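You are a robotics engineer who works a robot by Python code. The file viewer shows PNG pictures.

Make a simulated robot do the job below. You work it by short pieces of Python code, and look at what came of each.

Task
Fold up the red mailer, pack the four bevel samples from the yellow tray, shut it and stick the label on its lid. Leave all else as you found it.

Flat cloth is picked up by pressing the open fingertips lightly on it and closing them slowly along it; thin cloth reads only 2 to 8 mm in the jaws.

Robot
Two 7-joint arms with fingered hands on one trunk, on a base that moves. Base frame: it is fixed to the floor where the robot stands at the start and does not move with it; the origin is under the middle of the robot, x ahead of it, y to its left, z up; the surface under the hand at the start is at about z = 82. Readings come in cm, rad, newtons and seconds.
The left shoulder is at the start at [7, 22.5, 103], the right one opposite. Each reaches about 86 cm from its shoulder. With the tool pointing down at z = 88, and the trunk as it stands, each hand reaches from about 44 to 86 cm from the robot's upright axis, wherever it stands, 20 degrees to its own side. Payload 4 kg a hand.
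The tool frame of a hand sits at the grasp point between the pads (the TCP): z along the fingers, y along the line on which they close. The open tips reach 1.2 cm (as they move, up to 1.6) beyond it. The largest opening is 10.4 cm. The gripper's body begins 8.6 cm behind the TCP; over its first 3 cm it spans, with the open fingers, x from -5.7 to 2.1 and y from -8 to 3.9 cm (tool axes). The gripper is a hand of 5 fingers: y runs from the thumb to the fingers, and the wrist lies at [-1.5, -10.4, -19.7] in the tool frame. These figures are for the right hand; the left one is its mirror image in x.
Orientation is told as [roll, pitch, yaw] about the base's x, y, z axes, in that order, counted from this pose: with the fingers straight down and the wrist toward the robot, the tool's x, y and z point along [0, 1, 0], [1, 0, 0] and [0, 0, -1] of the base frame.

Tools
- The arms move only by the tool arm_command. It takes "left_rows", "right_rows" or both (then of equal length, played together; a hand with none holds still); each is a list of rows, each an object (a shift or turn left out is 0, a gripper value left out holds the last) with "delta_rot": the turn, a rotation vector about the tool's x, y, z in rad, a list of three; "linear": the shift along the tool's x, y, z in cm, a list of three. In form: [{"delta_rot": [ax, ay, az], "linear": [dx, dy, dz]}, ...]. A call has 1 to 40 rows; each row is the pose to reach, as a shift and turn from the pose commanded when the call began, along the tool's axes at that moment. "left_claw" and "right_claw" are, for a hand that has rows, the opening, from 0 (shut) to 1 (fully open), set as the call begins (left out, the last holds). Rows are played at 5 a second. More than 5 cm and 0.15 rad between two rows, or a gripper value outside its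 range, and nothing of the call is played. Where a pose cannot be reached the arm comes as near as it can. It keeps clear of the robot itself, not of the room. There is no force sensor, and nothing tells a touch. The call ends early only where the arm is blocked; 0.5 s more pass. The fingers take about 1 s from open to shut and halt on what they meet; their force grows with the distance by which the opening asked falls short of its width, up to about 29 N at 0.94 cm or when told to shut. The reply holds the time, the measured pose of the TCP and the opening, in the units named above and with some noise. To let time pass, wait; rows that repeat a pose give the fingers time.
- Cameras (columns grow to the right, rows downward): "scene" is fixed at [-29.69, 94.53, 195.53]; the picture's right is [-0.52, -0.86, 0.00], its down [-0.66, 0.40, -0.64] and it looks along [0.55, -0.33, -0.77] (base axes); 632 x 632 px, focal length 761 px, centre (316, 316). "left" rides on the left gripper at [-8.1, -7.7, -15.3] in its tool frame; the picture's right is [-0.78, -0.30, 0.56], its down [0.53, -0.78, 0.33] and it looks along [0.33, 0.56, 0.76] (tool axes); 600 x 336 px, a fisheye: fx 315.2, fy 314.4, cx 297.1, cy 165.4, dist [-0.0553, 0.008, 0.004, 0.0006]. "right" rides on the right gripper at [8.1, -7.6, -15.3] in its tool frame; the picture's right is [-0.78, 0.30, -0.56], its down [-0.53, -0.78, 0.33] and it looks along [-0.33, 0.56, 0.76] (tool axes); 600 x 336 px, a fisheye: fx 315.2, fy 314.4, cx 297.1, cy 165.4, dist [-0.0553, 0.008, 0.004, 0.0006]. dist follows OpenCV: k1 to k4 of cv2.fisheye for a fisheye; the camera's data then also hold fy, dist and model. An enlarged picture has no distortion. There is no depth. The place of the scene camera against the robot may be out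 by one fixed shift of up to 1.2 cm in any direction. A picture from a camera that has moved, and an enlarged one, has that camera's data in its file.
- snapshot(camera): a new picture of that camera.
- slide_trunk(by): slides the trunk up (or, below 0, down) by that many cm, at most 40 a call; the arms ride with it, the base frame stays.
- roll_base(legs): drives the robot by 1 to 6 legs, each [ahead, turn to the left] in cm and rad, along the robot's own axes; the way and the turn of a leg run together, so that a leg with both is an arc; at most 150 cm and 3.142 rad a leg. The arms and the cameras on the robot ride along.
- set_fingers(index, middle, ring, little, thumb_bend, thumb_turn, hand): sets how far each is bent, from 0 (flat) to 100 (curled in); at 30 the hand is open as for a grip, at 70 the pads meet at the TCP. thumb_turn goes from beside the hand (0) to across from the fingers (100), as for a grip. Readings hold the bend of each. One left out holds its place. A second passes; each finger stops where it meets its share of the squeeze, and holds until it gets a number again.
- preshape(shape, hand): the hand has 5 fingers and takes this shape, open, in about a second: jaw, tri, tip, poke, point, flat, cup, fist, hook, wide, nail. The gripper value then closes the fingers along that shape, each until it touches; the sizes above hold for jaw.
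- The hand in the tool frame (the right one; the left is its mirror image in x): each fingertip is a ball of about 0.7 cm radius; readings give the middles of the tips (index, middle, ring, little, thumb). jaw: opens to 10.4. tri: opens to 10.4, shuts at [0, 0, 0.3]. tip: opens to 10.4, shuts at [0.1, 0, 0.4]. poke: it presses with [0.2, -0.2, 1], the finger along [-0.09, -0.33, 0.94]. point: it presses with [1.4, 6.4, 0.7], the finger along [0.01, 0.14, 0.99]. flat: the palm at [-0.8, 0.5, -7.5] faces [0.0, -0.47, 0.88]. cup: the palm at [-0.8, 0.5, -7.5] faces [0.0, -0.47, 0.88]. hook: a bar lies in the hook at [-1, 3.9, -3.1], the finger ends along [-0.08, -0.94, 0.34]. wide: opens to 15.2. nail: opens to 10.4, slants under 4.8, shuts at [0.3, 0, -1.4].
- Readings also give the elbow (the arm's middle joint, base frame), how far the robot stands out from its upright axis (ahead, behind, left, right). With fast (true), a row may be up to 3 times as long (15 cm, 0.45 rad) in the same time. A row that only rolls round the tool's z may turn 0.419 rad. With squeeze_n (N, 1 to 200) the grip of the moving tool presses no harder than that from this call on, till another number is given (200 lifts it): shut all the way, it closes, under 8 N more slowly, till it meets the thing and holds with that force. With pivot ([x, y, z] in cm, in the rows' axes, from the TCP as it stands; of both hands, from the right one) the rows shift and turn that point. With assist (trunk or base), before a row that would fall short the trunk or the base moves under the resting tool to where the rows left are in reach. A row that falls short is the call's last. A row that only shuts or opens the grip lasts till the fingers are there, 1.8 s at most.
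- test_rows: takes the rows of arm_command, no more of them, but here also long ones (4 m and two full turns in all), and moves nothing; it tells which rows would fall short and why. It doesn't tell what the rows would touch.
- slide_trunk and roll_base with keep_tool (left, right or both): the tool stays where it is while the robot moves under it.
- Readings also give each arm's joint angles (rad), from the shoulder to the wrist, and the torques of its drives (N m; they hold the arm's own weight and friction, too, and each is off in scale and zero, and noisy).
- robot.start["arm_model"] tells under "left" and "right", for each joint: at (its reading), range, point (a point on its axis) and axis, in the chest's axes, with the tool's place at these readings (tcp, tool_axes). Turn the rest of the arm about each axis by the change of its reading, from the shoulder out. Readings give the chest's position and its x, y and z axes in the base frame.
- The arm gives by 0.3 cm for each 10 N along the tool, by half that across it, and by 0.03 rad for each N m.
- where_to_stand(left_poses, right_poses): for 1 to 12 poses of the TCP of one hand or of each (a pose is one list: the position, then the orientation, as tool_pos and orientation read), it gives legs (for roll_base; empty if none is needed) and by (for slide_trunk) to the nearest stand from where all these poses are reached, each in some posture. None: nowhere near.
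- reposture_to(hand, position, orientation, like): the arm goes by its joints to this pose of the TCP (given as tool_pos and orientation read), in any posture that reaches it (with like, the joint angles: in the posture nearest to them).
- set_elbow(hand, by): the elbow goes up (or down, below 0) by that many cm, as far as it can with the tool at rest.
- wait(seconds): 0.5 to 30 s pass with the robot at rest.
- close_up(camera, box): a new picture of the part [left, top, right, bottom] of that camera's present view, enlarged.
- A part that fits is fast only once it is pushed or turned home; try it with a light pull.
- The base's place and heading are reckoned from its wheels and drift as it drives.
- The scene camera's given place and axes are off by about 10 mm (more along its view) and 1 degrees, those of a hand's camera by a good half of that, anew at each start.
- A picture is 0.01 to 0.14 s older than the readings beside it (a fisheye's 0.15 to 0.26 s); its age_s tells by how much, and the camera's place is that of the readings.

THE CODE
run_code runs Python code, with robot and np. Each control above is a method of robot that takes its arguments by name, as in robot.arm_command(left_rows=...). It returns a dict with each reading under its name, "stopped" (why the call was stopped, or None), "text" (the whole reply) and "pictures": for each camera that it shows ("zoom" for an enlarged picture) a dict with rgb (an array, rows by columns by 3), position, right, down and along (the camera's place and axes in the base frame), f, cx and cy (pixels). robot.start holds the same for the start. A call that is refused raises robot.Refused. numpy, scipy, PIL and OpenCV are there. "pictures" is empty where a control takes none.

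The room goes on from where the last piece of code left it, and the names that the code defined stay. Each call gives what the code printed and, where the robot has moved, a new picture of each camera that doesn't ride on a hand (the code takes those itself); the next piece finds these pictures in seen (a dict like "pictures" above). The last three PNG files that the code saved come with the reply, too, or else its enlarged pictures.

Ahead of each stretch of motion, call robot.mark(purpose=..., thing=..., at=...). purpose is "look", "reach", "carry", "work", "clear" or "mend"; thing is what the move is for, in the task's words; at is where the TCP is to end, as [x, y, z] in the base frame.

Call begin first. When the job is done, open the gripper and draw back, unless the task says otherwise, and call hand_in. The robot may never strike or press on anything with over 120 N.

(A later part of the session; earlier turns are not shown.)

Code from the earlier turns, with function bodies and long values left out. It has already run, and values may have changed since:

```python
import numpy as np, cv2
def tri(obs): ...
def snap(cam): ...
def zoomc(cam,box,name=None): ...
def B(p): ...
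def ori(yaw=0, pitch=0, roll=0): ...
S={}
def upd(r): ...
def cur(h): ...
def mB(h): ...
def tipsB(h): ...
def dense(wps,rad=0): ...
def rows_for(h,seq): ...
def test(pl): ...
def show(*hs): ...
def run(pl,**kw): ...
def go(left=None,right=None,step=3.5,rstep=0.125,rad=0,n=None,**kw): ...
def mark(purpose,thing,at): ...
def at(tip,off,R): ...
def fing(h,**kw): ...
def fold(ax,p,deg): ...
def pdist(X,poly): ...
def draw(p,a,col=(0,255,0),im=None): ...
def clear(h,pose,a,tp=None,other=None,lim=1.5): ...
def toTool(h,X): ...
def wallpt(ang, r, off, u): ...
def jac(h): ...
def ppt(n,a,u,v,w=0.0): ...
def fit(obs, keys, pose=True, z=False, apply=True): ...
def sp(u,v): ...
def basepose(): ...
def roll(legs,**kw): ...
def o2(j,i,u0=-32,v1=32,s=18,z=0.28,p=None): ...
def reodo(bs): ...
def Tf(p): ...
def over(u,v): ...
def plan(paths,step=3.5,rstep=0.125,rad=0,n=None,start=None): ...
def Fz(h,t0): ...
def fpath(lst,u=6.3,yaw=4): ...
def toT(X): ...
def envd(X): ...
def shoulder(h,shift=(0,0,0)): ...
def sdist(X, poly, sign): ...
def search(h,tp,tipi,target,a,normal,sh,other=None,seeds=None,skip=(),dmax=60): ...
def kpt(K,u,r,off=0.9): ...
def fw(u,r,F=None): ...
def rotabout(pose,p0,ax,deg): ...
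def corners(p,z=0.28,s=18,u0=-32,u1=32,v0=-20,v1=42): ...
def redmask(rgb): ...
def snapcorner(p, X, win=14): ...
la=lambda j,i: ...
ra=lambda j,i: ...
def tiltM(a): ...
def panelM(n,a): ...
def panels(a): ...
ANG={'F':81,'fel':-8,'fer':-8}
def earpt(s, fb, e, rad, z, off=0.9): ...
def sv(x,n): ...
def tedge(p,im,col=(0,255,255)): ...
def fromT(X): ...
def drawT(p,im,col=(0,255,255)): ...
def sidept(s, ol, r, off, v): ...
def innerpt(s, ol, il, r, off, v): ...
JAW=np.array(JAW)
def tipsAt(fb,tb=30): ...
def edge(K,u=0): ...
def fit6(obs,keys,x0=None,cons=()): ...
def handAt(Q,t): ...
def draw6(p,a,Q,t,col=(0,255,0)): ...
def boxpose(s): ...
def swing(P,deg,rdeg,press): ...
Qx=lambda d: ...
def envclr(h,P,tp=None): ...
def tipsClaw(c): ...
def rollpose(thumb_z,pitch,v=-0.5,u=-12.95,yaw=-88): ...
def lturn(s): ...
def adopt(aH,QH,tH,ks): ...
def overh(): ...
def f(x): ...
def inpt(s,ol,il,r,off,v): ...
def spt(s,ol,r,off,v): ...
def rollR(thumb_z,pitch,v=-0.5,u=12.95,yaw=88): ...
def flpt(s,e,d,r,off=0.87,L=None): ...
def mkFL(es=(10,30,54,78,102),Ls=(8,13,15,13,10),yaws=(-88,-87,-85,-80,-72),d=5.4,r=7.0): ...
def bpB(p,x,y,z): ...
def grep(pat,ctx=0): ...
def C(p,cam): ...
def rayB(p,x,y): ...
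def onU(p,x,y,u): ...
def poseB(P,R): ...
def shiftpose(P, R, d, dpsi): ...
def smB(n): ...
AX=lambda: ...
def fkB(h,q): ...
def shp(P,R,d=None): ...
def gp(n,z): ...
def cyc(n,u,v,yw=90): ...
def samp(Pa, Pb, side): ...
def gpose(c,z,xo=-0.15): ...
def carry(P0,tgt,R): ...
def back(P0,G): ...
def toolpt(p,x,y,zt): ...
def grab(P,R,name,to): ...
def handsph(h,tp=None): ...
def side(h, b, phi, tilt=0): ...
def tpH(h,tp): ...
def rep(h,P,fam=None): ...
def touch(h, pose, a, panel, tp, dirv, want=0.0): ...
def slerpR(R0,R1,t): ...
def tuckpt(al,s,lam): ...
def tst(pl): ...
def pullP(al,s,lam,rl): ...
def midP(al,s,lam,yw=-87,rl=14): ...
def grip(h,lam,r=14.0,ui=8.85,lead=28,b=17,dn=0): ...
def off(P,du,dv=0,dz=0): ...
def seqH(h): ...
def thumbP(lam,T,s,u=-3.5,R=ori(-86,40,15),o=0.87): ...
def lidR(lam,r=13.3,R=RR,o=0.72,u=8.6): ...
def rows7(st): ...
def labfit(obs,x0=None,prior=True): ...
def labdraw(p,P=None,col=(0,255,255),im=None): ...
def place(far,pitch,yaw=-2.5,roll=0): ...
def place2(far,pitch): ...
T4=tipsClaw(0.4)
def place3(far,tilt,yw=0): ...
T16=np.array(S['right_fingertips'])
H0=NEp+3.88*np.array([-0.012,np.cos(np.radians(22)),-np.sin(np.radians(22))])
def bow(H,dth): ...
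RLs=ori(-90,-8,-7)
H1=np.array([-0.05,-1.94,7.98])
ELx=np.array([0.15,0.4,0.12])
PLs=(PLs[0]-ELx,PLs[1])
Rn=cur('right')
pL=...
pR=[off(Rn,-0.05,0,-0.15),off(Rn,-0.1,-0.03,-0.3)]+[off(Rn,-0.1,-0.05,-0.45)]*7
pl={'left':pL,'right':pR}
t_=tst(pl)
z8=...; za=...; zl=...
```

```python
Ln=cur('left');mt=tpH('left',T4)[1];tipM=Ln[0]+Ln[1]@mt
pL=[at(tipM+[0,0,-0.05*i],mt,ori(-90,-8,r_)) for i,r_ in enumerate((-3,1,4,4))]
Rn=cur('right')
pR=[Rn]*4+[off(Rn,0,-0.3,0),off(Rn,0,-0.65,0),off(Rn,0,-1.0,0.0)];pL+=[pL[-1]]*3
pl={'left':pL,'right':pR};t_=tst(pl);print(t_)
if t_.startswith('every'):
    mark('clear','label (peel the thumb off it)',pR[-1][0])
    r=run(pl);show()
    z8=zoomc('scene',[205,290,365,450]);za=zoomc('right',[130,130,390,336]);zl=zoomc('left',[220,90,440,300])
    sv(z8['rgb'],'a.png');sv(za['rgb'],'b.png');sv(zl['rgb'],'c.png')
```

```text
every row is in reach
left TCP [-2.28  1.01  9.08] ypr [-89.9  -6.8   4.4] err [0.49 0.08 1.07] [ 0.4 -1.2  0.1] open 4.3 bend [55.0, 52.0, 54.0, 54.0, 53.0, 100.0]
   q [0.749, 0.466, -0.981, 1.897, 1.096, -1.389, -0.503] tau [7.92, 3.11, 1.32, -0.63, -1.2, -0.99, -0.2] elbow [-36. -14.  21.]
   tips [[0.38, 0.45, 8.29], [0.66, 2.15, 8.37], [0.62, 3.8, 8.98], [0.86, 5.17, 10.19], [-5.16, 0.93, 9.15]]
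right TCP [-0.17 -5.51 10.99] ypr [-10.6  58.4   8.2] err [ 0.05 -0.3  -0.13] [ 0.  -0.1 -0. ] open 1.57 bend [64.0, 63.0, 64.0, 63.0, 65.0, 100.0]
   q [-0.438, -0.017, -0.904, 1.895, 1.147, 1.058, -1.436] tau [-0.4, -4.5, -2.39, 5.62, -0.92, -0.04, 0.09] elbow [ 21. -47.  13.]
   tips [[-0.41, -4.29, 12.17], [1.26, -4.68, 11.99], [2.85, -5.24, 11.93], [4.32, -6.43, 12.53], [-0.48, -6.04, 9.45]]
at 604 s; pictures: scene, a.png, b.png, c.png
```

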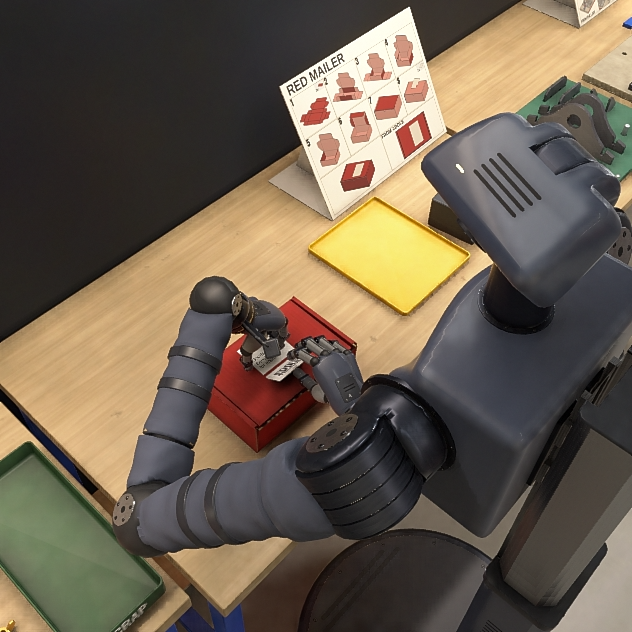

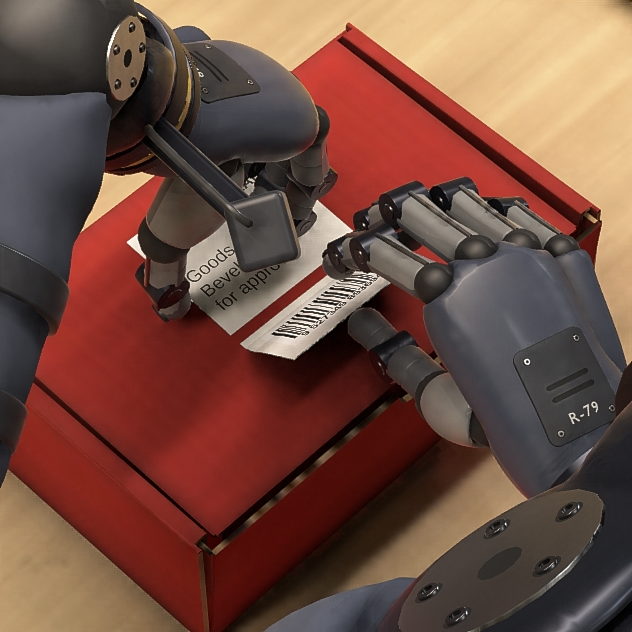

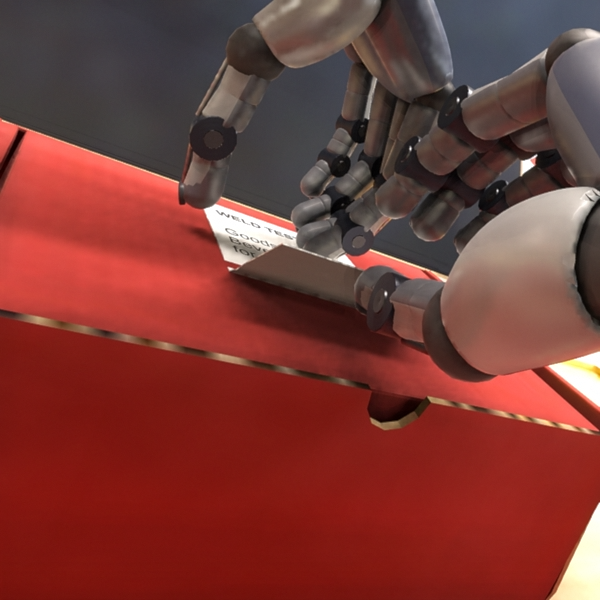

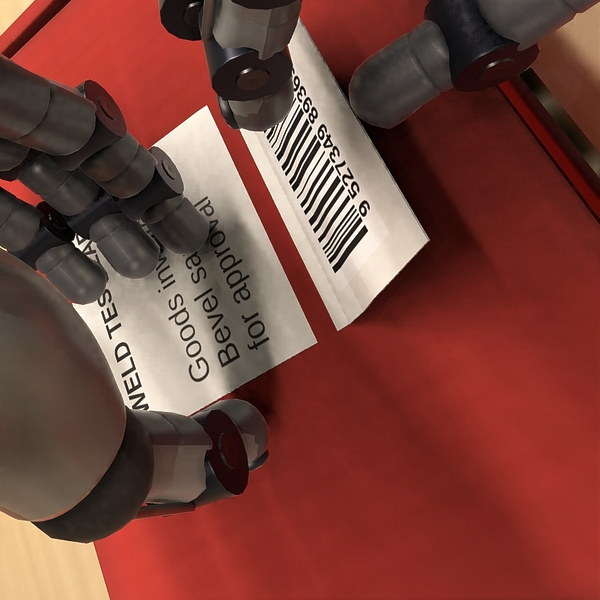

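```python
show()
print(cur('left'), cur('right'))
print(np.round(tipsB('left'),2)); print(np.round(tipsB('right'),2))
p1=zoomc('scene',[205,290,365,450]); sv(p1['rgb'],'a.png')
p2=snap('left'); sv(p2['rgb'],'b.png')
p3=snap('right'); sv(p3['rgb'],'c.png')
```

```text
left TCP [-2.28  1.01  9.08] ypr [-89.9  -6.8   4.4] err [0.49 0.08 1.07] [ 0.4 -1.2  0.1] open 4.3 bend [55.0, 52.0, 54.0, 54.0, 53.0, 100.0]
   q [0.749, 0.466, -0.981, 1.897, 1.096, -1.389, -0.503] tau [7.92, 3.11, 1.32, -0.63, -1.2, -0.99, -0.2] elbow [-36. -14.  21.]
   tips [[0.38, 0.45, 8.29], [0.66, 2.15, 8.37], [0.62, 3.8, 8.98], [0.86, 5.17, 10.19], [-5.16, 0.93, 9.15]]
right TCP [-0.17 -5.51 10.99] ypr [-10.6  58.4   8.2] err [ 0.05 -0.3  -0.13] [ 0.  -0.1 -0. ] open 1.57 bend [64.0, 63.0, 64.0, 63.0, 65.0, 100.0]
   q [-0.438, -0.017, -0.904, 1.895, 1.147, 1.058, -1.436] tau [-0.4, -4.5, -2.39, 5.62, -0.92, -0.04, 0.09] elbow [ 21. -47.  13.]
   tips [[-0.41, -4.29, 12.17], [1.26, -4.68, 11.99], [2.85, -5.24, 11.93], [4.32, -6.43, 12.53], [-0.48, -6.04, 9.45]]
(array([-2.769,  0.929,  8.007]), array([[-0.   ,  0.99 , -0.139],
       [ 0.998,  0.01 ,  0.069],
       [ 0.07 , -0.139, -0.988]])) (array([-0.22 , -5.209, 11.116]), array([[-0.973,  0.216,  0.083],
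       [ 0.182,  0.493,  0.851],
       [ 0.143,  0.843, -0.519]]))
[[ 0.38  0.45  8.29]
 [ 0.66  2.15  8.37]
 [ 0.62  3.8   8.98]
 [ 0.86  5.17 10.19]
 [-5.16  0.93  9.15]]
[[-0.41 -4.29 12.17]
 [ 1.26 -4.68 11.99]
 [ 2.85 -5.24 11.93]
 [ 4.32 -6.43 12.53]
 [-0.48 -6.04  9.45]]
at 604 s; pictures: a.png, b.png, c.png
```

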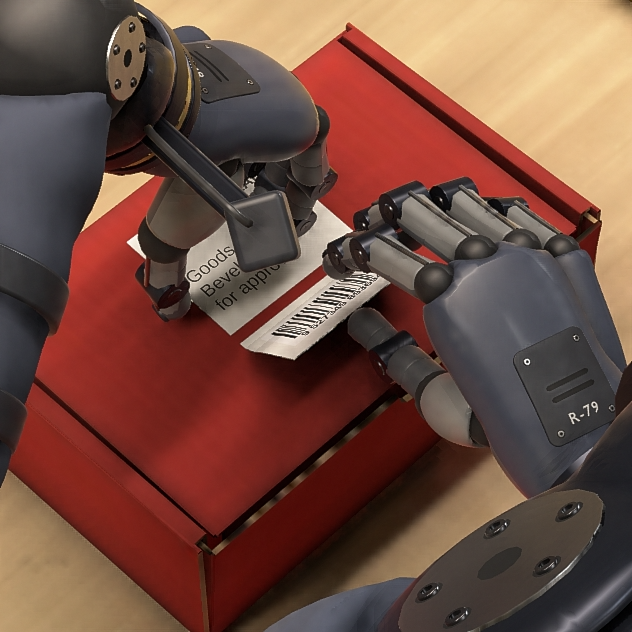

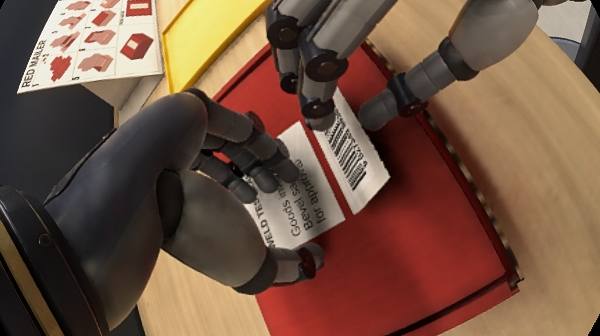

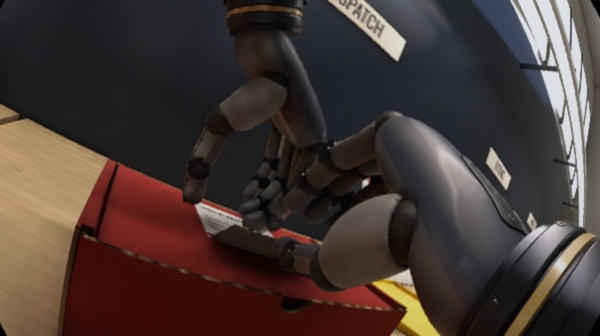

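```python
c=cur('right')
p=off(c,0,-3.0,0.1)
print(clear('right',c,ANG,tp=T16), clear('right',p,ANG,tp=T16))
pl=plan({'right':[p]},step=1.0); print(tst(pl))
mark('clear','label',p[0])
run(pl); show()
upd(robot.wait(seconds=0.5))
p1=zoomc('scene',[205,290,365,450]); sv(p1['rgb'],'a.png')
p2=zoomc('left',[220,60,460,300]); sv(p2['rgb'],'b.png')
p3=zoomc('right',[130,130,390,336]); sv(p3['rgb'],'c.png')
```

```text
[('F', 'thumbT', 1.0), ('L', 'thumbT', 1.1), ('T', 'thumbT', 1.2)] [('F', 'thumbT', 1.1)]
every row is in reach
left TCP [-2.33  1.03  9.09] ypr [-90.   -7.    4.2] err [0.44 0.1  1.08] [ 0.2 -1.  -0. ] open 4.22 bend [55.0, 54.0, 54.0, 54.0, 53.0, 100.0]
   q [0.75, 0.466, -0.979, 1.897, 1.098, -1.391, -0.503] tau [7.72, 3.17, 1.31, -0.14, -1.19, -0.8, -0.17] elbow [-36. -14.  22.]
   tips [[0.33, 0.46, 8.3], [0.33, 2.2, 8.41], [0.58, 3.82, 8.98], [0.82, 5.19, 10.18], [-5.21, 0.96, 9.16]]
right TCP [-0.23 -8.39 10.96] ypr [-10.6  58.4   8.2] err [-0.01 -0.18 -0.26] [ 0.  -0.1 -0. ] open 1.57 bend [64.0, 63.0, 64.0, 63.0, 65.0, 100.0]
   q [-0.487, 0.016, -0.962, 1.913, 1.101, 1.117, -1.419] tau [-1.56, -4.1, -2.68, 5.81, -0.97, -0.04, 0.02] elbow [ 22. -49.  13.]
   tips [[-0.47, -7.17, 12.14], [1.2, -7.56, 11.96], [2.79, -8.12, 11.9], [4.26, -9.31, 12.5], [-0.54, -8.92, 9.42]]
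at 606 s; pictures: scene, a.png, b.png, c.png
```

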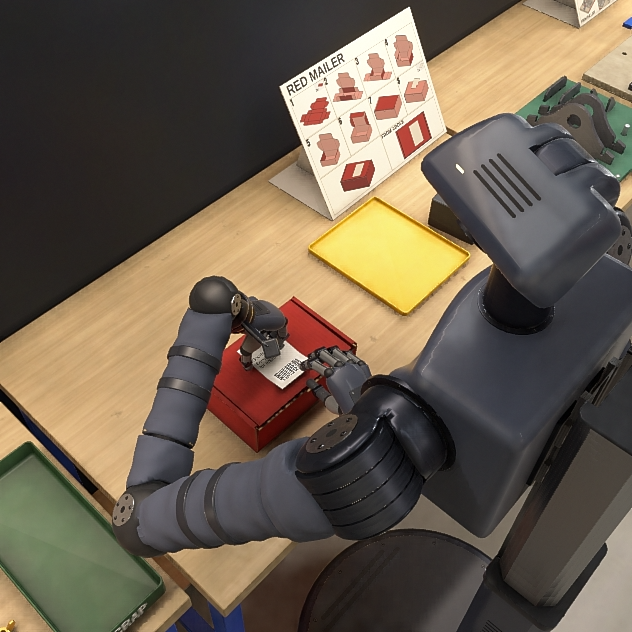

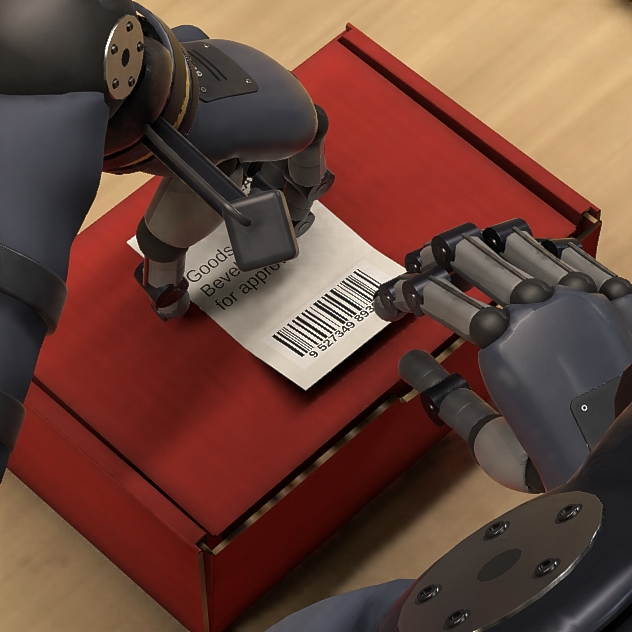

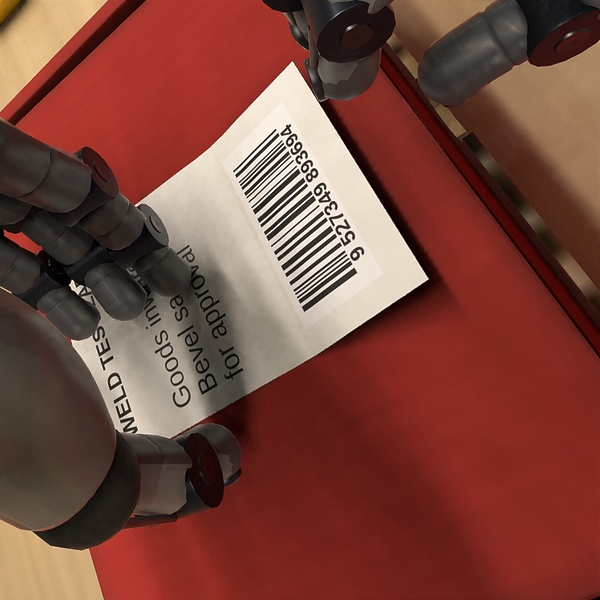

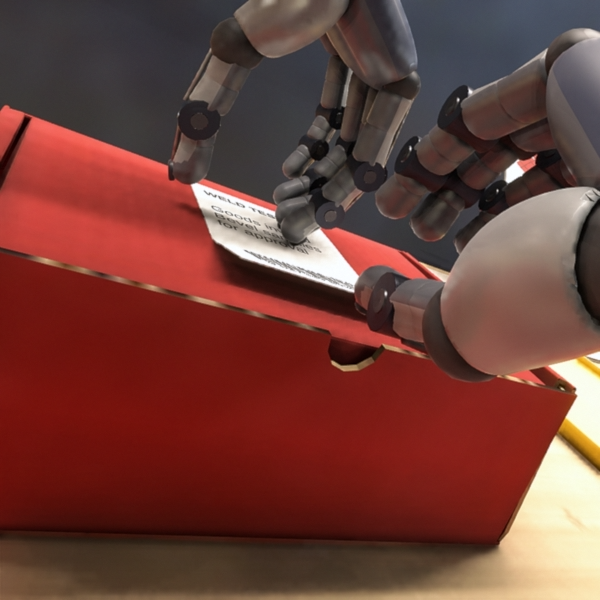

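```python
print(np.round(T4,2), ELx)
TL=tpH('left',T4)
for R in [ori(-90,-8,4),ori(-90,-6,2),ori(-90,0,2),ori(-90,0,0),ori(-90,1,3)]:
    print(np.round((R@TL.T).T,2).tolist())
cr=cur('right')
rp=[(np.array([6,-10.5,14.0]),ori(-5,66,5)),(np.array([24,-11,17.5]),ori(6,76,0))]
plr=plan({'right':rp},step=3.0,rad=3); print(len(plr['right']),tst(plr))
for q in plr['right']: print(np.round(q[0],1),clear('right',q,ANG,tp=T16),clear('right',q,ANG,tp=JAW))
```

```text
[[ 0.6   2.71  0.44]
 [-1.1   2.76  0.44]
 [-2.71  2.81  0.09]
 [-4.25  2.98 -1.2 ]
 [-0.   -2.76  0.36]] [0.15 0.4  0.12]
[[2.62, -0.54, -0.85], [2.67, 1.16, -0.75], [2.77, 2.73, -0.29], [3.12, 4.19, 1.06], [-2.78, 0.0, 0.03]]
[[2.65, -0.57, -0.74], [2.7, 1.13, -0.69], [2.78, 2.72, -0.29], [3.09, 4.22, 1.03], [-2.78, 0.01, -0.07]]
[[2.71, -0.58, -0.46], [2.76, 1.12, -0.41], [2.81, 2.71, 0.0], [2.98, 4.21, 1.34], [-2.76, 0.02, -0.36]]
[[2.71, -0.6, -0.44], [2.76, 1.1, -0.44], [2.81, 2.71, -0.09], [2.98, 4.25, 1.2], [-2.76, 0.0, -0.36]]
[[2.71, -0.58, -0.42], [2.77, 1.12, -0.34], [2.81, 2.7, 0.1], [2.96, 4.18, 1.47], [-2.75, 0.02, -0.41]]
11 every row is in reach
[ 0.6 -8.5 11.6] [] []
[ 2.4 -9.2 12.4] [] []
[  4.8 -10.   13.4] [] []
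[  7.4 -10.5  14.2] [] []
[ 10.1 -10.6  14.8] [] []
[ 12.9 -10.7  15.3] [] []
[ 15.6 -10.8  15.9] [] []
[ 18.3 -10.8  16.4] [] []
[ 21.  -10.9  16.9] [] []
[ 23.  -11.   17.3] [] []
[ 24.  -11.   17.5] [] []
at 606 s; pictures: scene
```

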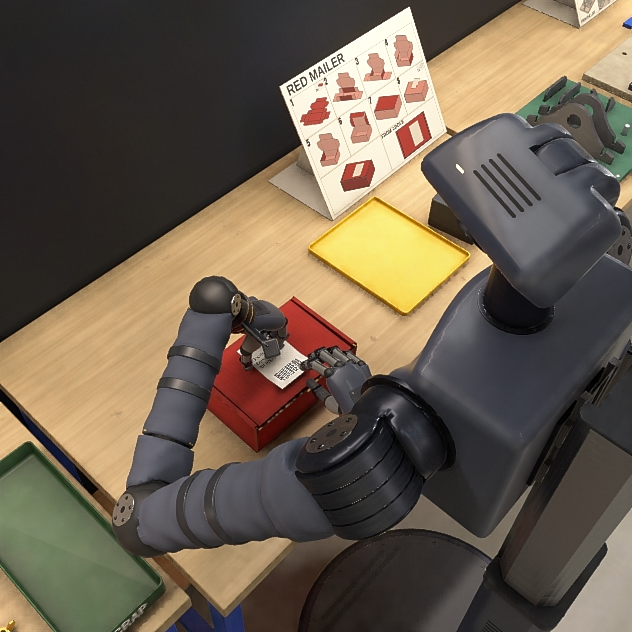

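```python
Rl=ori(-90,-7,4)
cl=cur('left')
# near-row centre: index at (0.05,-4.3), touch z~8.15
hi=at((0.05,-4.3,10.0),TL[0],Rl); hi=(hi[0]-ELx,Rl)
lo=at((0.05,-4.3,8.15-0.8),TL[0],Rl); lo=(lo[0]-ELx,Rl)
up=(cl[0]+[0,0,2.3],cl[1])
Ls=[cl,(cl[0]+[0,0,1.2],cl[1]),(cl[0]+[0,-0.3,2.4],cl[1]),((up[0]+hi[0])/2+[0,0,0.5],Rl),(hi[0]+[0,0.3,0.2],Rl),(hi[0]+[0,0,-0.7],Rl),(hi[0]+[0,0,-1.5],Rl),(lo[0]+[0,0,0.5],Rl),lo,lo]
Rs=plan({'right':[(np.array([6,-10.5,14.0]),ori(-5,66,5)),(np.array([20,-11,17.0]),ori(3,73,2))]},rad=3,n=len(Ls))['right']
pl={'left':Ls,'right':Rs}
print(len(Ls),len(Rs),tst(pl))
for a,b in zip(Ls,Rs): print(np.round(a[0],2),np.round(b[0],1),[x for x in clear('left',a,ANG,tp=T4,other=(b,T16)) if 'other' in x[0]])
```

```text
10 10 every row is in reach
[-2.77  0.93  8.01] [ 0.6 -8.5 11.6] []
[-2.77  0.93  9.21] [ 2.3 -9.1 12.3] []
[-2.77  0.63 10.41] [ 4.6 -9.9 13.3] []
[-2.75 -1.61 11.  ] [  7.  -10.4  14.1] []
[-2.73 -3.86 10.89] [  9.5 -10.6  14.8] []
[-2.73 -4.16  9.99] [ 12.1 -10.7  15.3] []
[-2.73 -4.16  9.19] [ 14.6 -10.8  15.8] []
[-2.73 -4.16  8.54] [ 17.2 -10.9  16.4] []
[-2.73 -4.16  8.04] [ 19.1 -11.   16.8] []
[-2.73 -4.16  8.04] [ 20. -11.  17.] []
at 606 s; pictures: scene
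```

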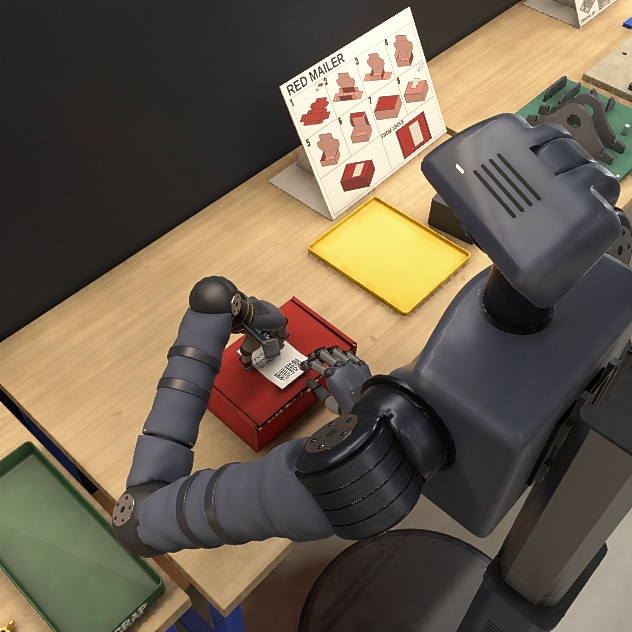

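```python
mark('work','label',lo[0])
run(pl); show()
p1=zoomc('scene',[205,290,365,450]); sv(p1['rgb'],'a.png')
p2=snap('left'); sv(p2['rgb'],'b.png')
p3=snap('right'); sv(p3['rgb'],'c.png')
```

```text
left TCP [-2.36 -3.83  8.9 ] ypr [-89.6  -6.1   4.2] err [0.37 0.33 0.86] [ 0.2 -0.8  0.4] open 4.21 bend [56.0, 54.0, 54.0, 54.0, 53.0, 100.0]
   q [0.672, 0.525, -1.0, 2.073, 1.035, -1.382, -0.401] tau [6.16, 4.0, 1.11, 0.55, -0.42, -1.27, -0.08] elbow [-38. -17.  20.]
   tips [[0.22, -4.44, 8.25], [0.29, -2.64, 8.25], [0.52, -1.02, 8.83], [0.74, 0.35, 10.04], [-5.25, -3.92, 8.93]]
right TCP [ 19.89 -11.2   16.98] ypr [ 2.8 73.   2.1] err [-0.11 -0.2  -0.02] [-0.   0.1 -0.2] open 1.57 bend [64.0, 63.0, 64.0, 63.0, 65.0, 100.0]
   q [-0.665, 0.874, -0.744, 2.288, 1.079, 1.236, -1.026] tau [-2.45, 4.19, 0.62, 5.64, -0.94, 0.41, 0.04] elbow [ 48. -46.  24.]
   tips [[19.28, -10.4, 18.36], [21.01, -10.4, 18.34], [22.68, -10.61, 18.39], [24.31, -11.61, 18.91], [19.86, -11.37, 15.33]]
at 608 s; pictures: scene, a.png, b.png, c.png
```

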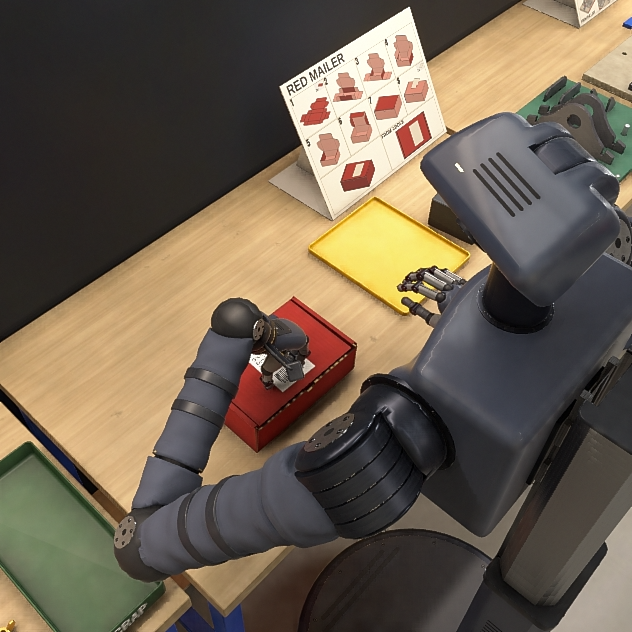

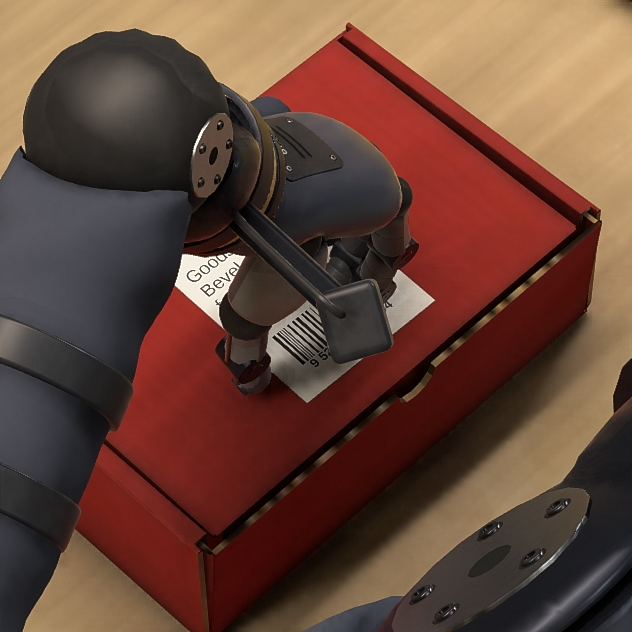

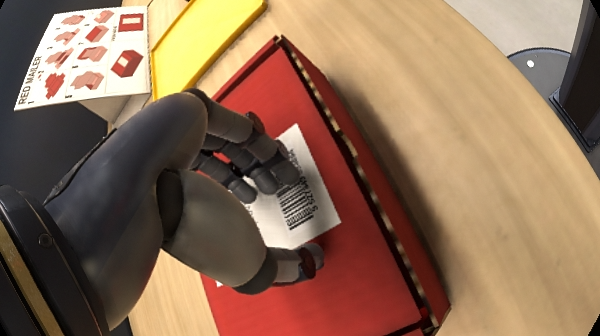

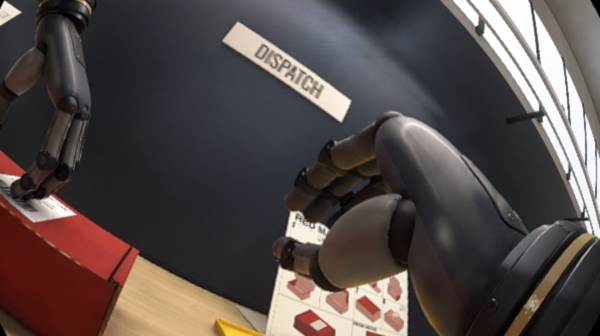

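```python
Rw=ori(-90,0,2)
def wing(v,z):  # thumb row at v, index-tip height z
    P=at((2.76,v-0.6,z),TL[0],Rw)[0]; return (P-ELx,Rw)
cl=cur('left')
Rm=slerpR(cl[1],Rw,0.5) if False else ori(-90,-3.5,3)
w1=wing(-4.0,8.25-0.85)
Ls=[(cl[0]+[0,0,1.1],cl[1]),(cl[0]+[0.4,0,2.1],ori(-90,-5.5,3.5)),((cl[0]+w1[0])/2+[0.4,0,2.2],ori(-90,-2,2.5)),wing(-4.0,9.3),wing(-4.0,8.4),wing(-4.0,7.85),w1,w1]
Rs=plan({'right':[(np.array([28,-11.5,20.0]),ori(5,73,0))]},n=len(Ls))['right']
pl={'left':Ls,'right':Rs}
print(tst(pl))
for a in Ls: print(np.round(a[0],2), np.round((a[0]+ELx+(a[1]@TL.T).T)[[0,1,4]],2).tolist())
print(clear('right',Rs[0],ANG,tp=JAW),clear('right',Rs[-1],ANG,tp=JAW))
mark('work','label',w1[0])
run(pl,right_claw=1.0); show()
p1=zoomc('scene',[205,290,365,450]); sv(p1['rgb'],'a.png')
p2=zoomc('left',[200,60,440,300]); sv(p2['rgb'],'b.png')
```

```text
every row is in reach
[-2.73 -4.16  9.14] [[0.05, -4.3, 8.45], [0.1, -2.6, 8.56], [-5.36, -3.75, 9.24]]
[-2.33 -4.16 10.14] [[0.47, -4.31, 9.52], [0.52, -2.61, 9.62], [-4.96, -3.75, 10.16]]
[-1.01 -4.29 10.09] [[1.82, -4.46, 9.65], [1.88, -2.76, 9.72], [-3.63, -3.87, 9.95]]
[-0.1  -4.42  9.64] [[2.76, -4.6, 9.3], [2.81, -2.9, 9.35], [-2.71, -4.0, 9.4]]
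[-0.1  -4.42  8.74] [[2.76, -4.6, 8.4], [2.81, -2.9, 8.45], [-2.71, -4.0, 8.5]]
[-0.1  -4.42  8.19] [[2.76, -4.6, 7.85], [2.81, -2.9, 7.9], [-2.71, -4.0, 7.95]]
[-0.1  -4.42  7.74] [[2.76, -4.6, 7.4], [2.81, -2.9, 7.45], [-2.71, -4.0, 7.5]]
[-0.1  -4.42  7.74] [[2.76, -4.6, 7.4], [2.81, -2.9, 7.45], [-2.71, -4.0, 7.5]]
[] []
left TCP [ 0.13 -4.11  8.53] ypr [-89.7   0.    2.2] err [0.23 0.31 0.79] [0.2 0.  0.3] open 4.17 bend [54.0, 54.0, 54.0, 54.0, 54.0, 100.0]
   q [0.634, 0.496, -0.981, 2.033, 1.077, -1.3, -0.438] tau [7.45, 1.82, 1.47, 1.3, -0.54, -0.23, -0.14] elbow [-37. -17.  20.]
   tips [[2.87, -4.59, 8.11], [2.86, -2.97, 8.13], [3.04, -1.32, 8.68], [3.14, 0.08, 9.85], [-2.8, -4.08, 8.21]]
right TCP [ 27.81 -11.69  19.84] ypr [ 5.1 72.7  0. ] err [-0.19 -0.19 -0.16] [-0.3 -0.   0.1] open 9.89 bend [30.0, 30.0, 29.0, 32.0, 33.0, 97.0]
   q [-0.888, 1.278, -0.564, 2.354, 1.194, 1.477, -0.883] tau [-0.5, 6.24, 1.51, 4.38, -0.8, 0.59, -0.04] elbow [ 55. -41.  35.]
   tips [[27.02, -9.67, 25.26], [28.77, -9.49, 25.34], [30.42, -9.51, 25.54], [32.07, -11.38, 25.68], [27.93, -13.24, 14.12]]
at 611 s; pictures: scene, a.png, b.png
```

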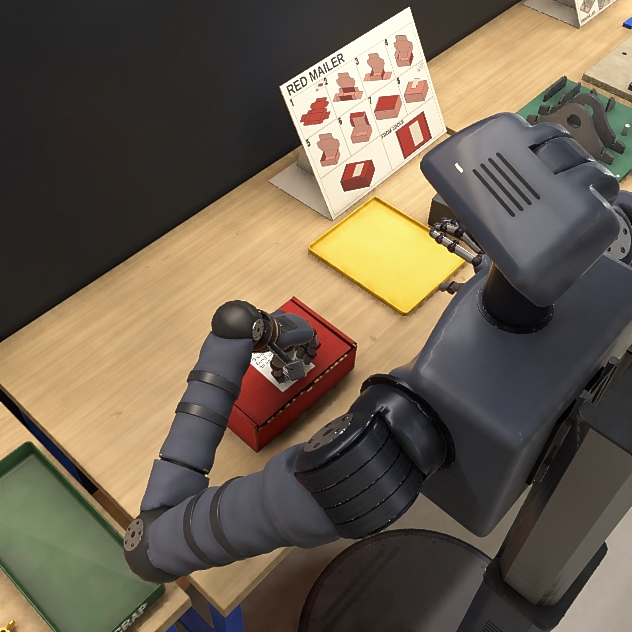

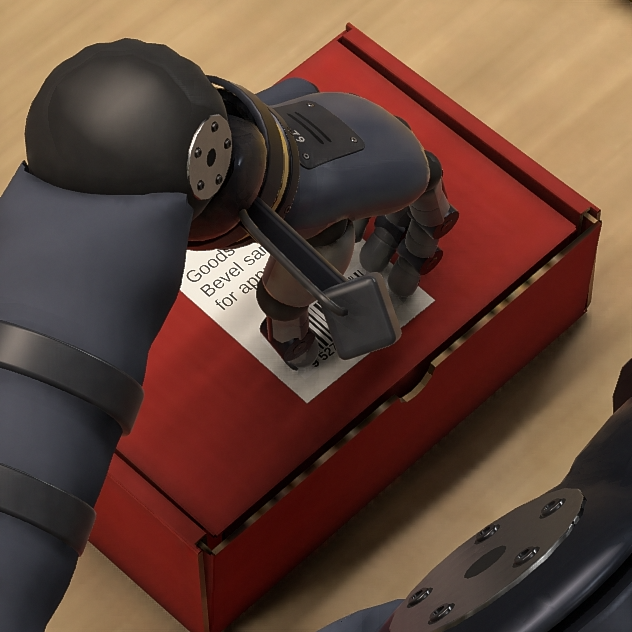

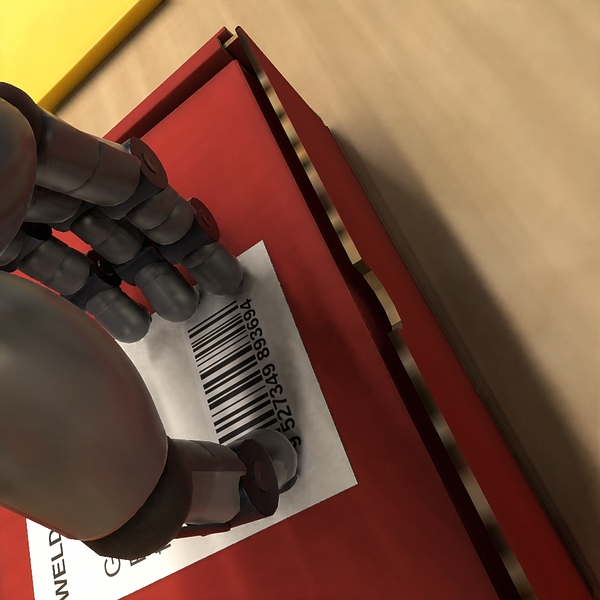

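```python
def dab(v0,v1,zt):
    return [wing(v0,8.5),wing(v0+0.6,9.4),wing((v0+v1)/2+0.3,9.6),wing(v1,9.1),wing(v1,zt),wing(v1,zt-0.5),wing(v1,zt-0.9),wing(v1,zt-0.9)]
Ls=dab(-4.0,-0.1,8.3)
pl={'left':Ls}; print(tst(pl))
mark('work','label',Ls[-1][0])
run(pl); show()
p2=zoomc('left',[200,60,440,300]); sv(p2['rgb'],'a.png')
Ls=dab(-0.1,3.8,8.45)
pl={'left':Ls}; print(tst(pl))
mark('work','label',Ls[-1][0])
run(pl); show()
p1=zoomc('scene',[205,290,365,450]); sv(p1['rgb'],'b.png')
p2=zoomc('left',[200,60,440,300]); sv(p2['rgb'],'c.png')
```

```text
every row is in reach
left TCP [ 0.17 -0.01  8.7 ] ypr [-89.8   0.2   2.3] err [0.26 0.51 0.96] [ 0.3 -0.2  0.2] open 4.29 bend [55.0, 54.0, 54.0, 54.0, 52.0, 100.0]
   q [0.693, 0.459, -0.96, 1.895, 1.145, -1.297, -0.529] tau [8.56, 1.2, 1.77, 1.42, -0.51, -0.22, -0.03] elbow [-36. -15.  20.]
   tips [[2.79, -0.57, 8.23], [2.89, 1.13, 8.31], [3.08, 2.77, 8.86], [3.18, 4.18, 10.04], [-2.86, 0.0, 8.42]]
right TCP [ 27.78 -11.72  19.86] ypr [ 5.  72.7 -0.1] err [-0.22 -0.22 -0.14] [-0.3 -0.1  0. ] open 9.89 bend [30.0, 30.0, 29.0, 32.0, 33.0, 97.0]
   q [-0.888, 1.278, -0.565, 2.354, 1.194, 1.478, -0.883] tau [-0.79, 5.99, 0.96, 4.48, -0.77, 0.66, -0.01] elbow [ 55. -41.  35.]
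   tips [[26.99, -9.7, 25.28], [28.74, -9.52, 25.36], [30.39, -9.54, 25.56], [32.04, -11.42, 25.7], [27.91, -13.27, 14.14]]
every row is in reach
left TCP [0.08 3.7  8.85] ypr [-89.8   0.2   2.3] err [0.18 0.32 0.96] [ 0.3 -0.2  0.2] open 4.38 bend [55.0, 54.0, 54.0, 54.0, 51.0, 100.0]
   q [0.75, 0.415, -0.946, 1.758, 1.194, -1.299, -0.613] tau [8.45, 1.8, 2.24, 1.19, -0.68, -0.08, -0.13] elbow [-34. -14.  21.]
   tips [[2.82, 3.12, 8.5], [2.81, 4.84, 8.46], [2.99, 6.48, 9.01], [3.1, 7.88, 10.19], [-2.95, 3.72, 8.57]]
right TCP [ 27.78 -11.73  19.86] ypr [ 5.  72.7 -0.1] err [-0.22 -0.23 -0.14] [-0.3 -0.1  0. ] open 9.89 bend [30.0, 30.0, 29.0, 32.0, 33.0, 97.0]
   q [-0.888, 1.278, -0.564, 2.354, 1.194, 1.478, -0.883] tau [-1.03, 6.22, 2.1, 5.32, -0.74, 0.75, 0.01] elbow [ 55. -41.  35.]
   tips [[26.99, -9.71, 25.28], [28.74, -9.53, 25.36], [30.39, -9.55, 25.56], [32.04, -11.43, 25.7], [27.9, -13.28, 14.14]]
at 615 s; pictures: scene, a.png, b.png, c.png
```

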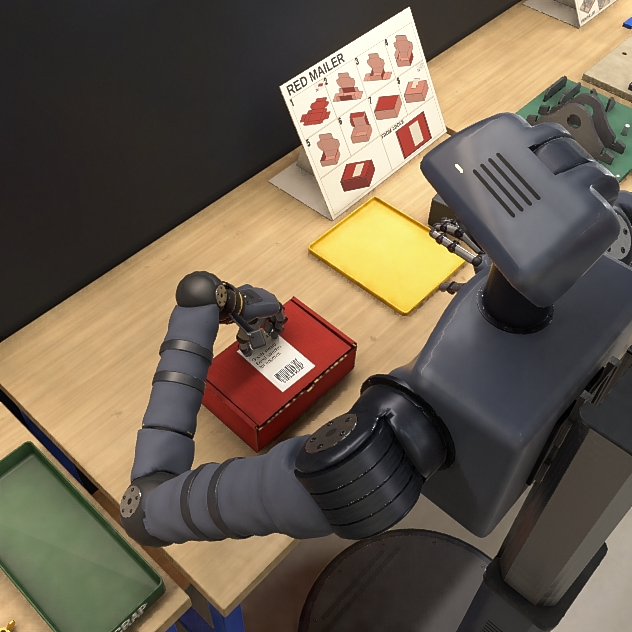

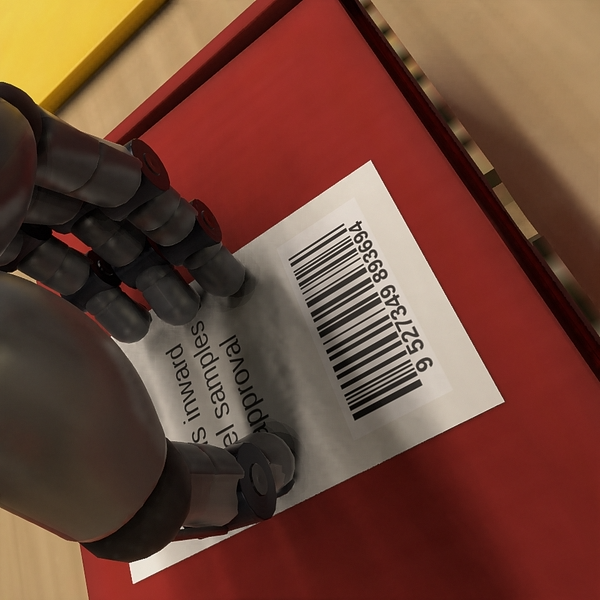

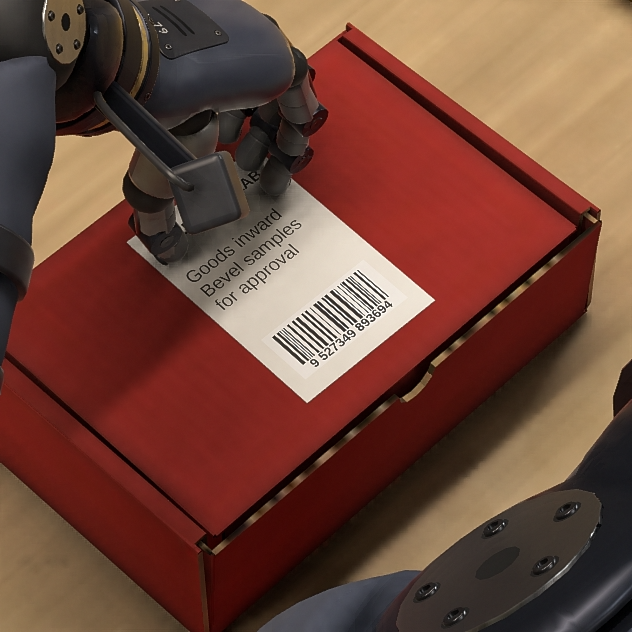

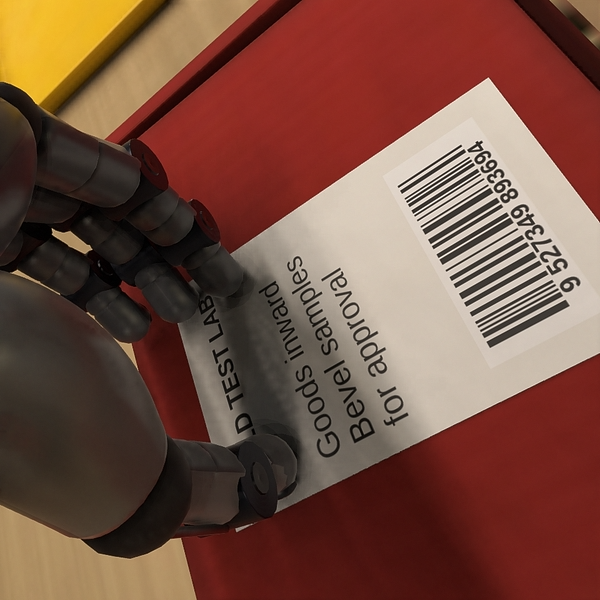

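```python
cl=cur('left')
a1=[(cl[0]+[0,0,1.3],cl[1]),(cl[0]+[-0.3,0,3.0],cl[1]),(cl[0]+[-1.5,0,5.0],cl[1])]
endL=(np.array([-24,3,20.0]),ori(-82,22,0))
pl2=plan({'left':[(cl[0]+[-7,0,8.0],ori(-89,4,1)),endL]},rad=3,start={'left':a1[-1]})
full={'left':a1+pl2['left']}
print(len(full['left']),tst(full))
for q in pl2['left']: print(np.round(q[0],1),clear('left',q,ANG,tp=JAW,lim=2.5))
mark('clear','label',endL[0])
run({'left':a1})
run(pl2,left_claw=1.0)
upd(robot.wait(seconds=1.0)); show()
p1=zoomc('scene',[195,285,365,455]); sv(p1['rgb'],'a.png')
p2=snap('left'); sv(p2['rgb'],'b.png')
p3=snap('right'); sv(p3['rgb'],'c.png')
```

```text
12 every row is in reach
[-2.6  3.4 13.4] []
[-4.8  3.4 14.6] []
[-7.8  3.4 15.9] []
[-10.9   3.3  16.8] []
[-14.1   3.2  17.6] []
[-17.3   3.2  18.4] []
[-20.5   3.1  19.1] []
[-22.9   3.   19.7] []
[-24.   3.  20.] []
left TCP [-23.99   3.13  20.12] ypr [-81.8  21.8   0.3] err [0.01 0.13 0.12] [0.2 0.2 0.2] open 10.13 bend [31.0, 30.0, 30.0, 31.0, 30.0, 97.0]
   q [0.428, 0.995, -0.302, 1.798, 1.983, -1.326, -1.07] tau [10.41, 8.02, 6.26, 3.03, 1.01, 0.49, 0.04] elbow [-49. -27.  27.]
   tips [[-18.35, 3.36, 22.03], [-18.62, 5.01, 21.97], [-18.84, 6.64, 22.38], [-20.03, 8.06, 24.0], [-29.33, 2.38, 17.7]]
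right TCP [ 27.76 -11.66  19.93] ypr [ 5.  72.6 -0. ] err [-0.24 -0.16 -0.07] [-0.4 -0.1 -0. ] open 9.89 bend [30.0, 30.0, 29.0, 32.0, 33.0, 97.0]
   q [-0.89, 1.279, -0.564, 2.356, 1.194, 1.478, -0.883] tau [-0.86, 6.54, 1.47, 5.04, -0.85, 0.63, -0.02] elbow [ 55. -41.  35.]
   tips [[26.97, -9.64, 25.34], [28.72, -9.46, 25.43], [30.37, -9.48, 25.63], [32.02, -11.36, 25.77], [27.88, -13.22, 14.22]]
at 619 s; pictures: scene, a.png, b.png, c.png
```

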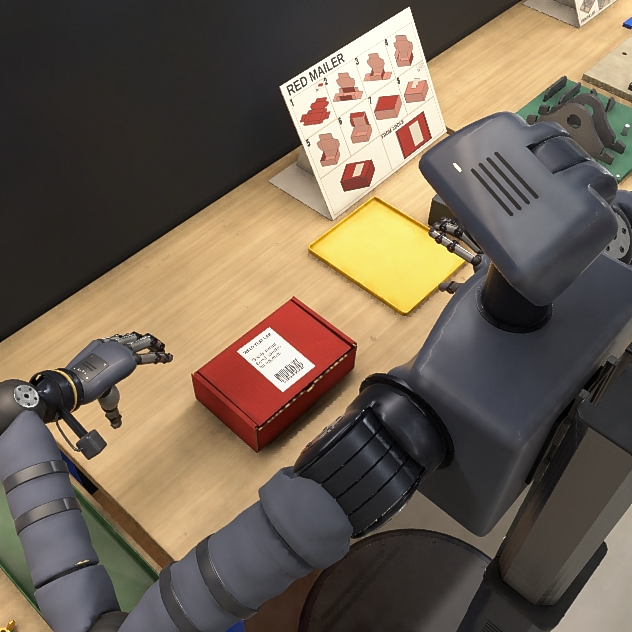

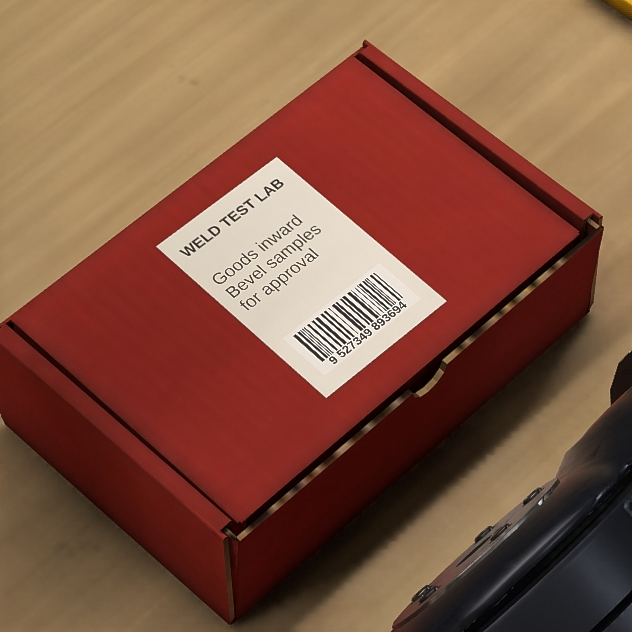

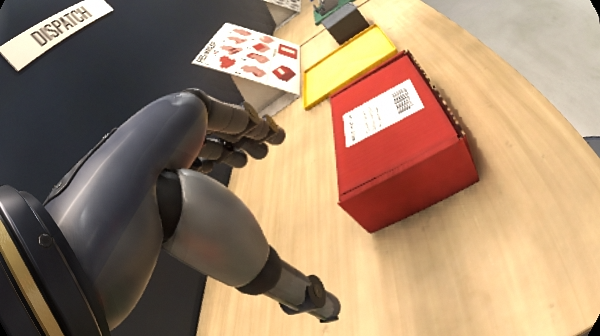

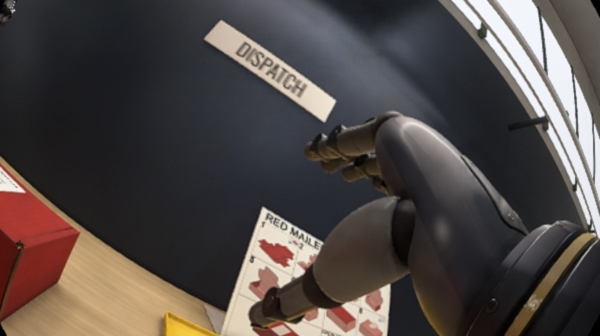

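```python
s0=robot.start['pictures']['scene']['rgb']; s1=snap('scene')['rgb']
sv(np.hstack([s0,s1]),'a.png')
pc=zoomc('scene',[325,95,445,215])
pz=zoomc('left',[320,40,520,240])
import cv2
sv(np.hstack([cv2.resize(pc['rgb'],(600,600)),pz['rgb']]),'b.png')
for xy in [(157,246),(277,157),(446,301),(328,398)]:
    print(np.round(bpB(p1,xy[0],xy[1],7.85 if xy[1]<280 else 7.55),2))
for xy in [(9,322),(358,54),(580,236),(235,525)]:
    print('lid',np.round(bpB(p1,xy[0],xy[1],7.85 if xy in [(9,322),(358,54)] else 7.5),2))
```

```text
[-3.56  5.99  7.85]
[4.02 5.8  7.85]
[ 3.7  -5.64  7.55]
[-3.84 -5.53  7.55]
lid [-11.17   7.62   7.85]
lid [11.31  7.6   7.85]
lid [10.82 -7.53  7.5 ]
lid [-11.25  -7.29   7.5 ]
at 619 s; pictures: a.png, b.png
```

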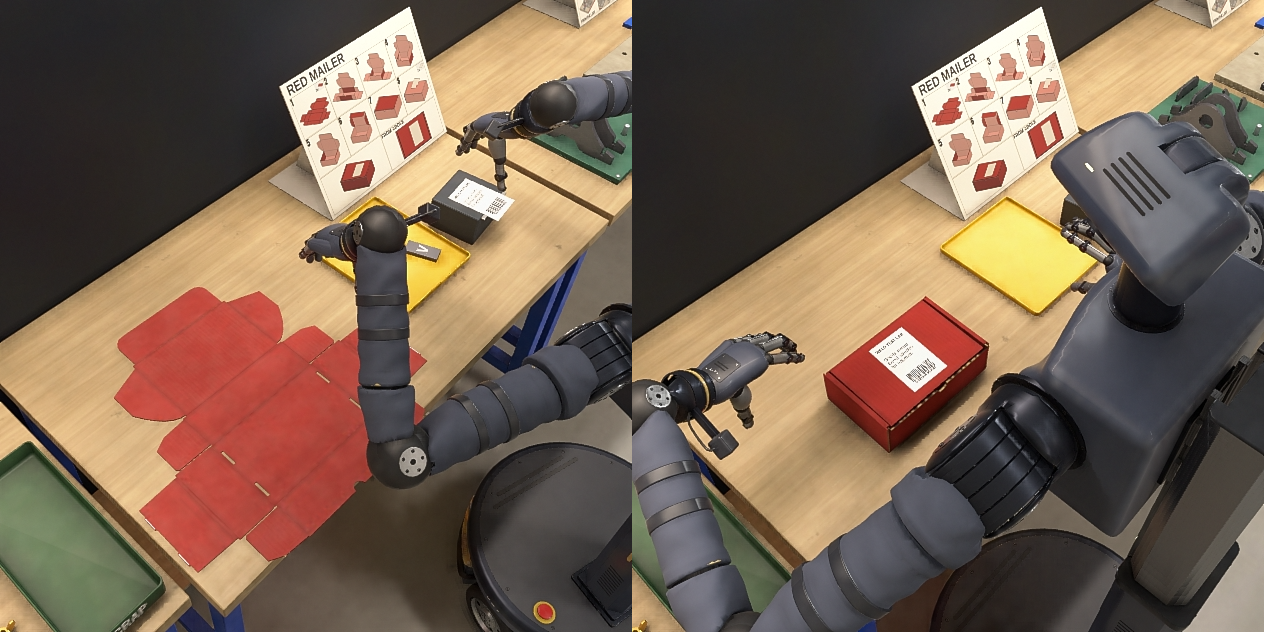

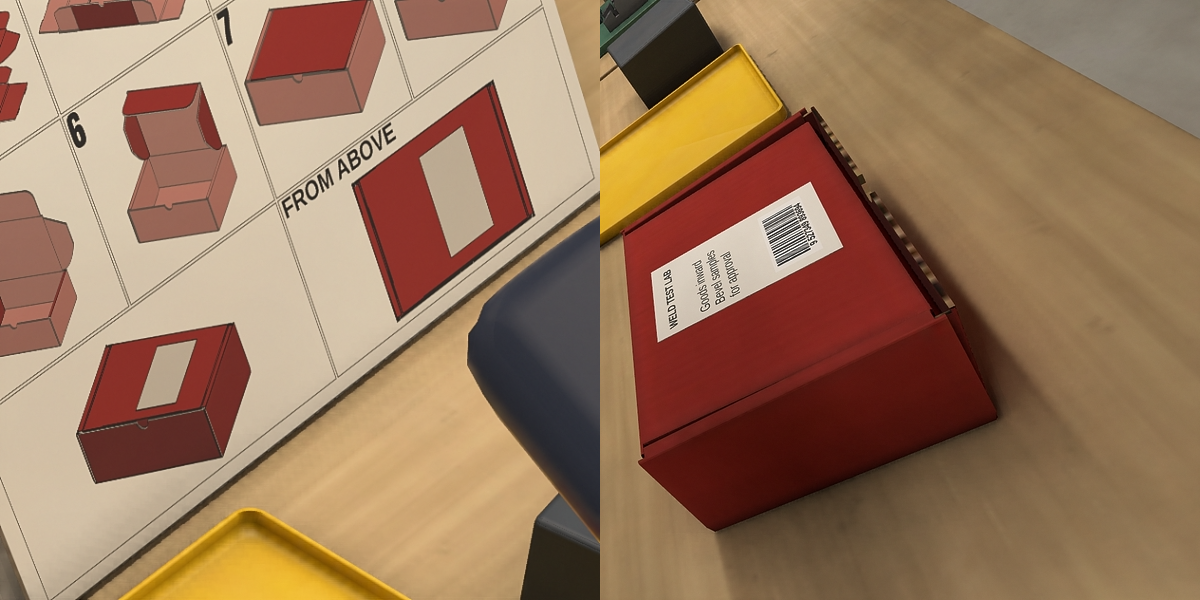

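Request:
hand_in()

```text
Handed in.
```

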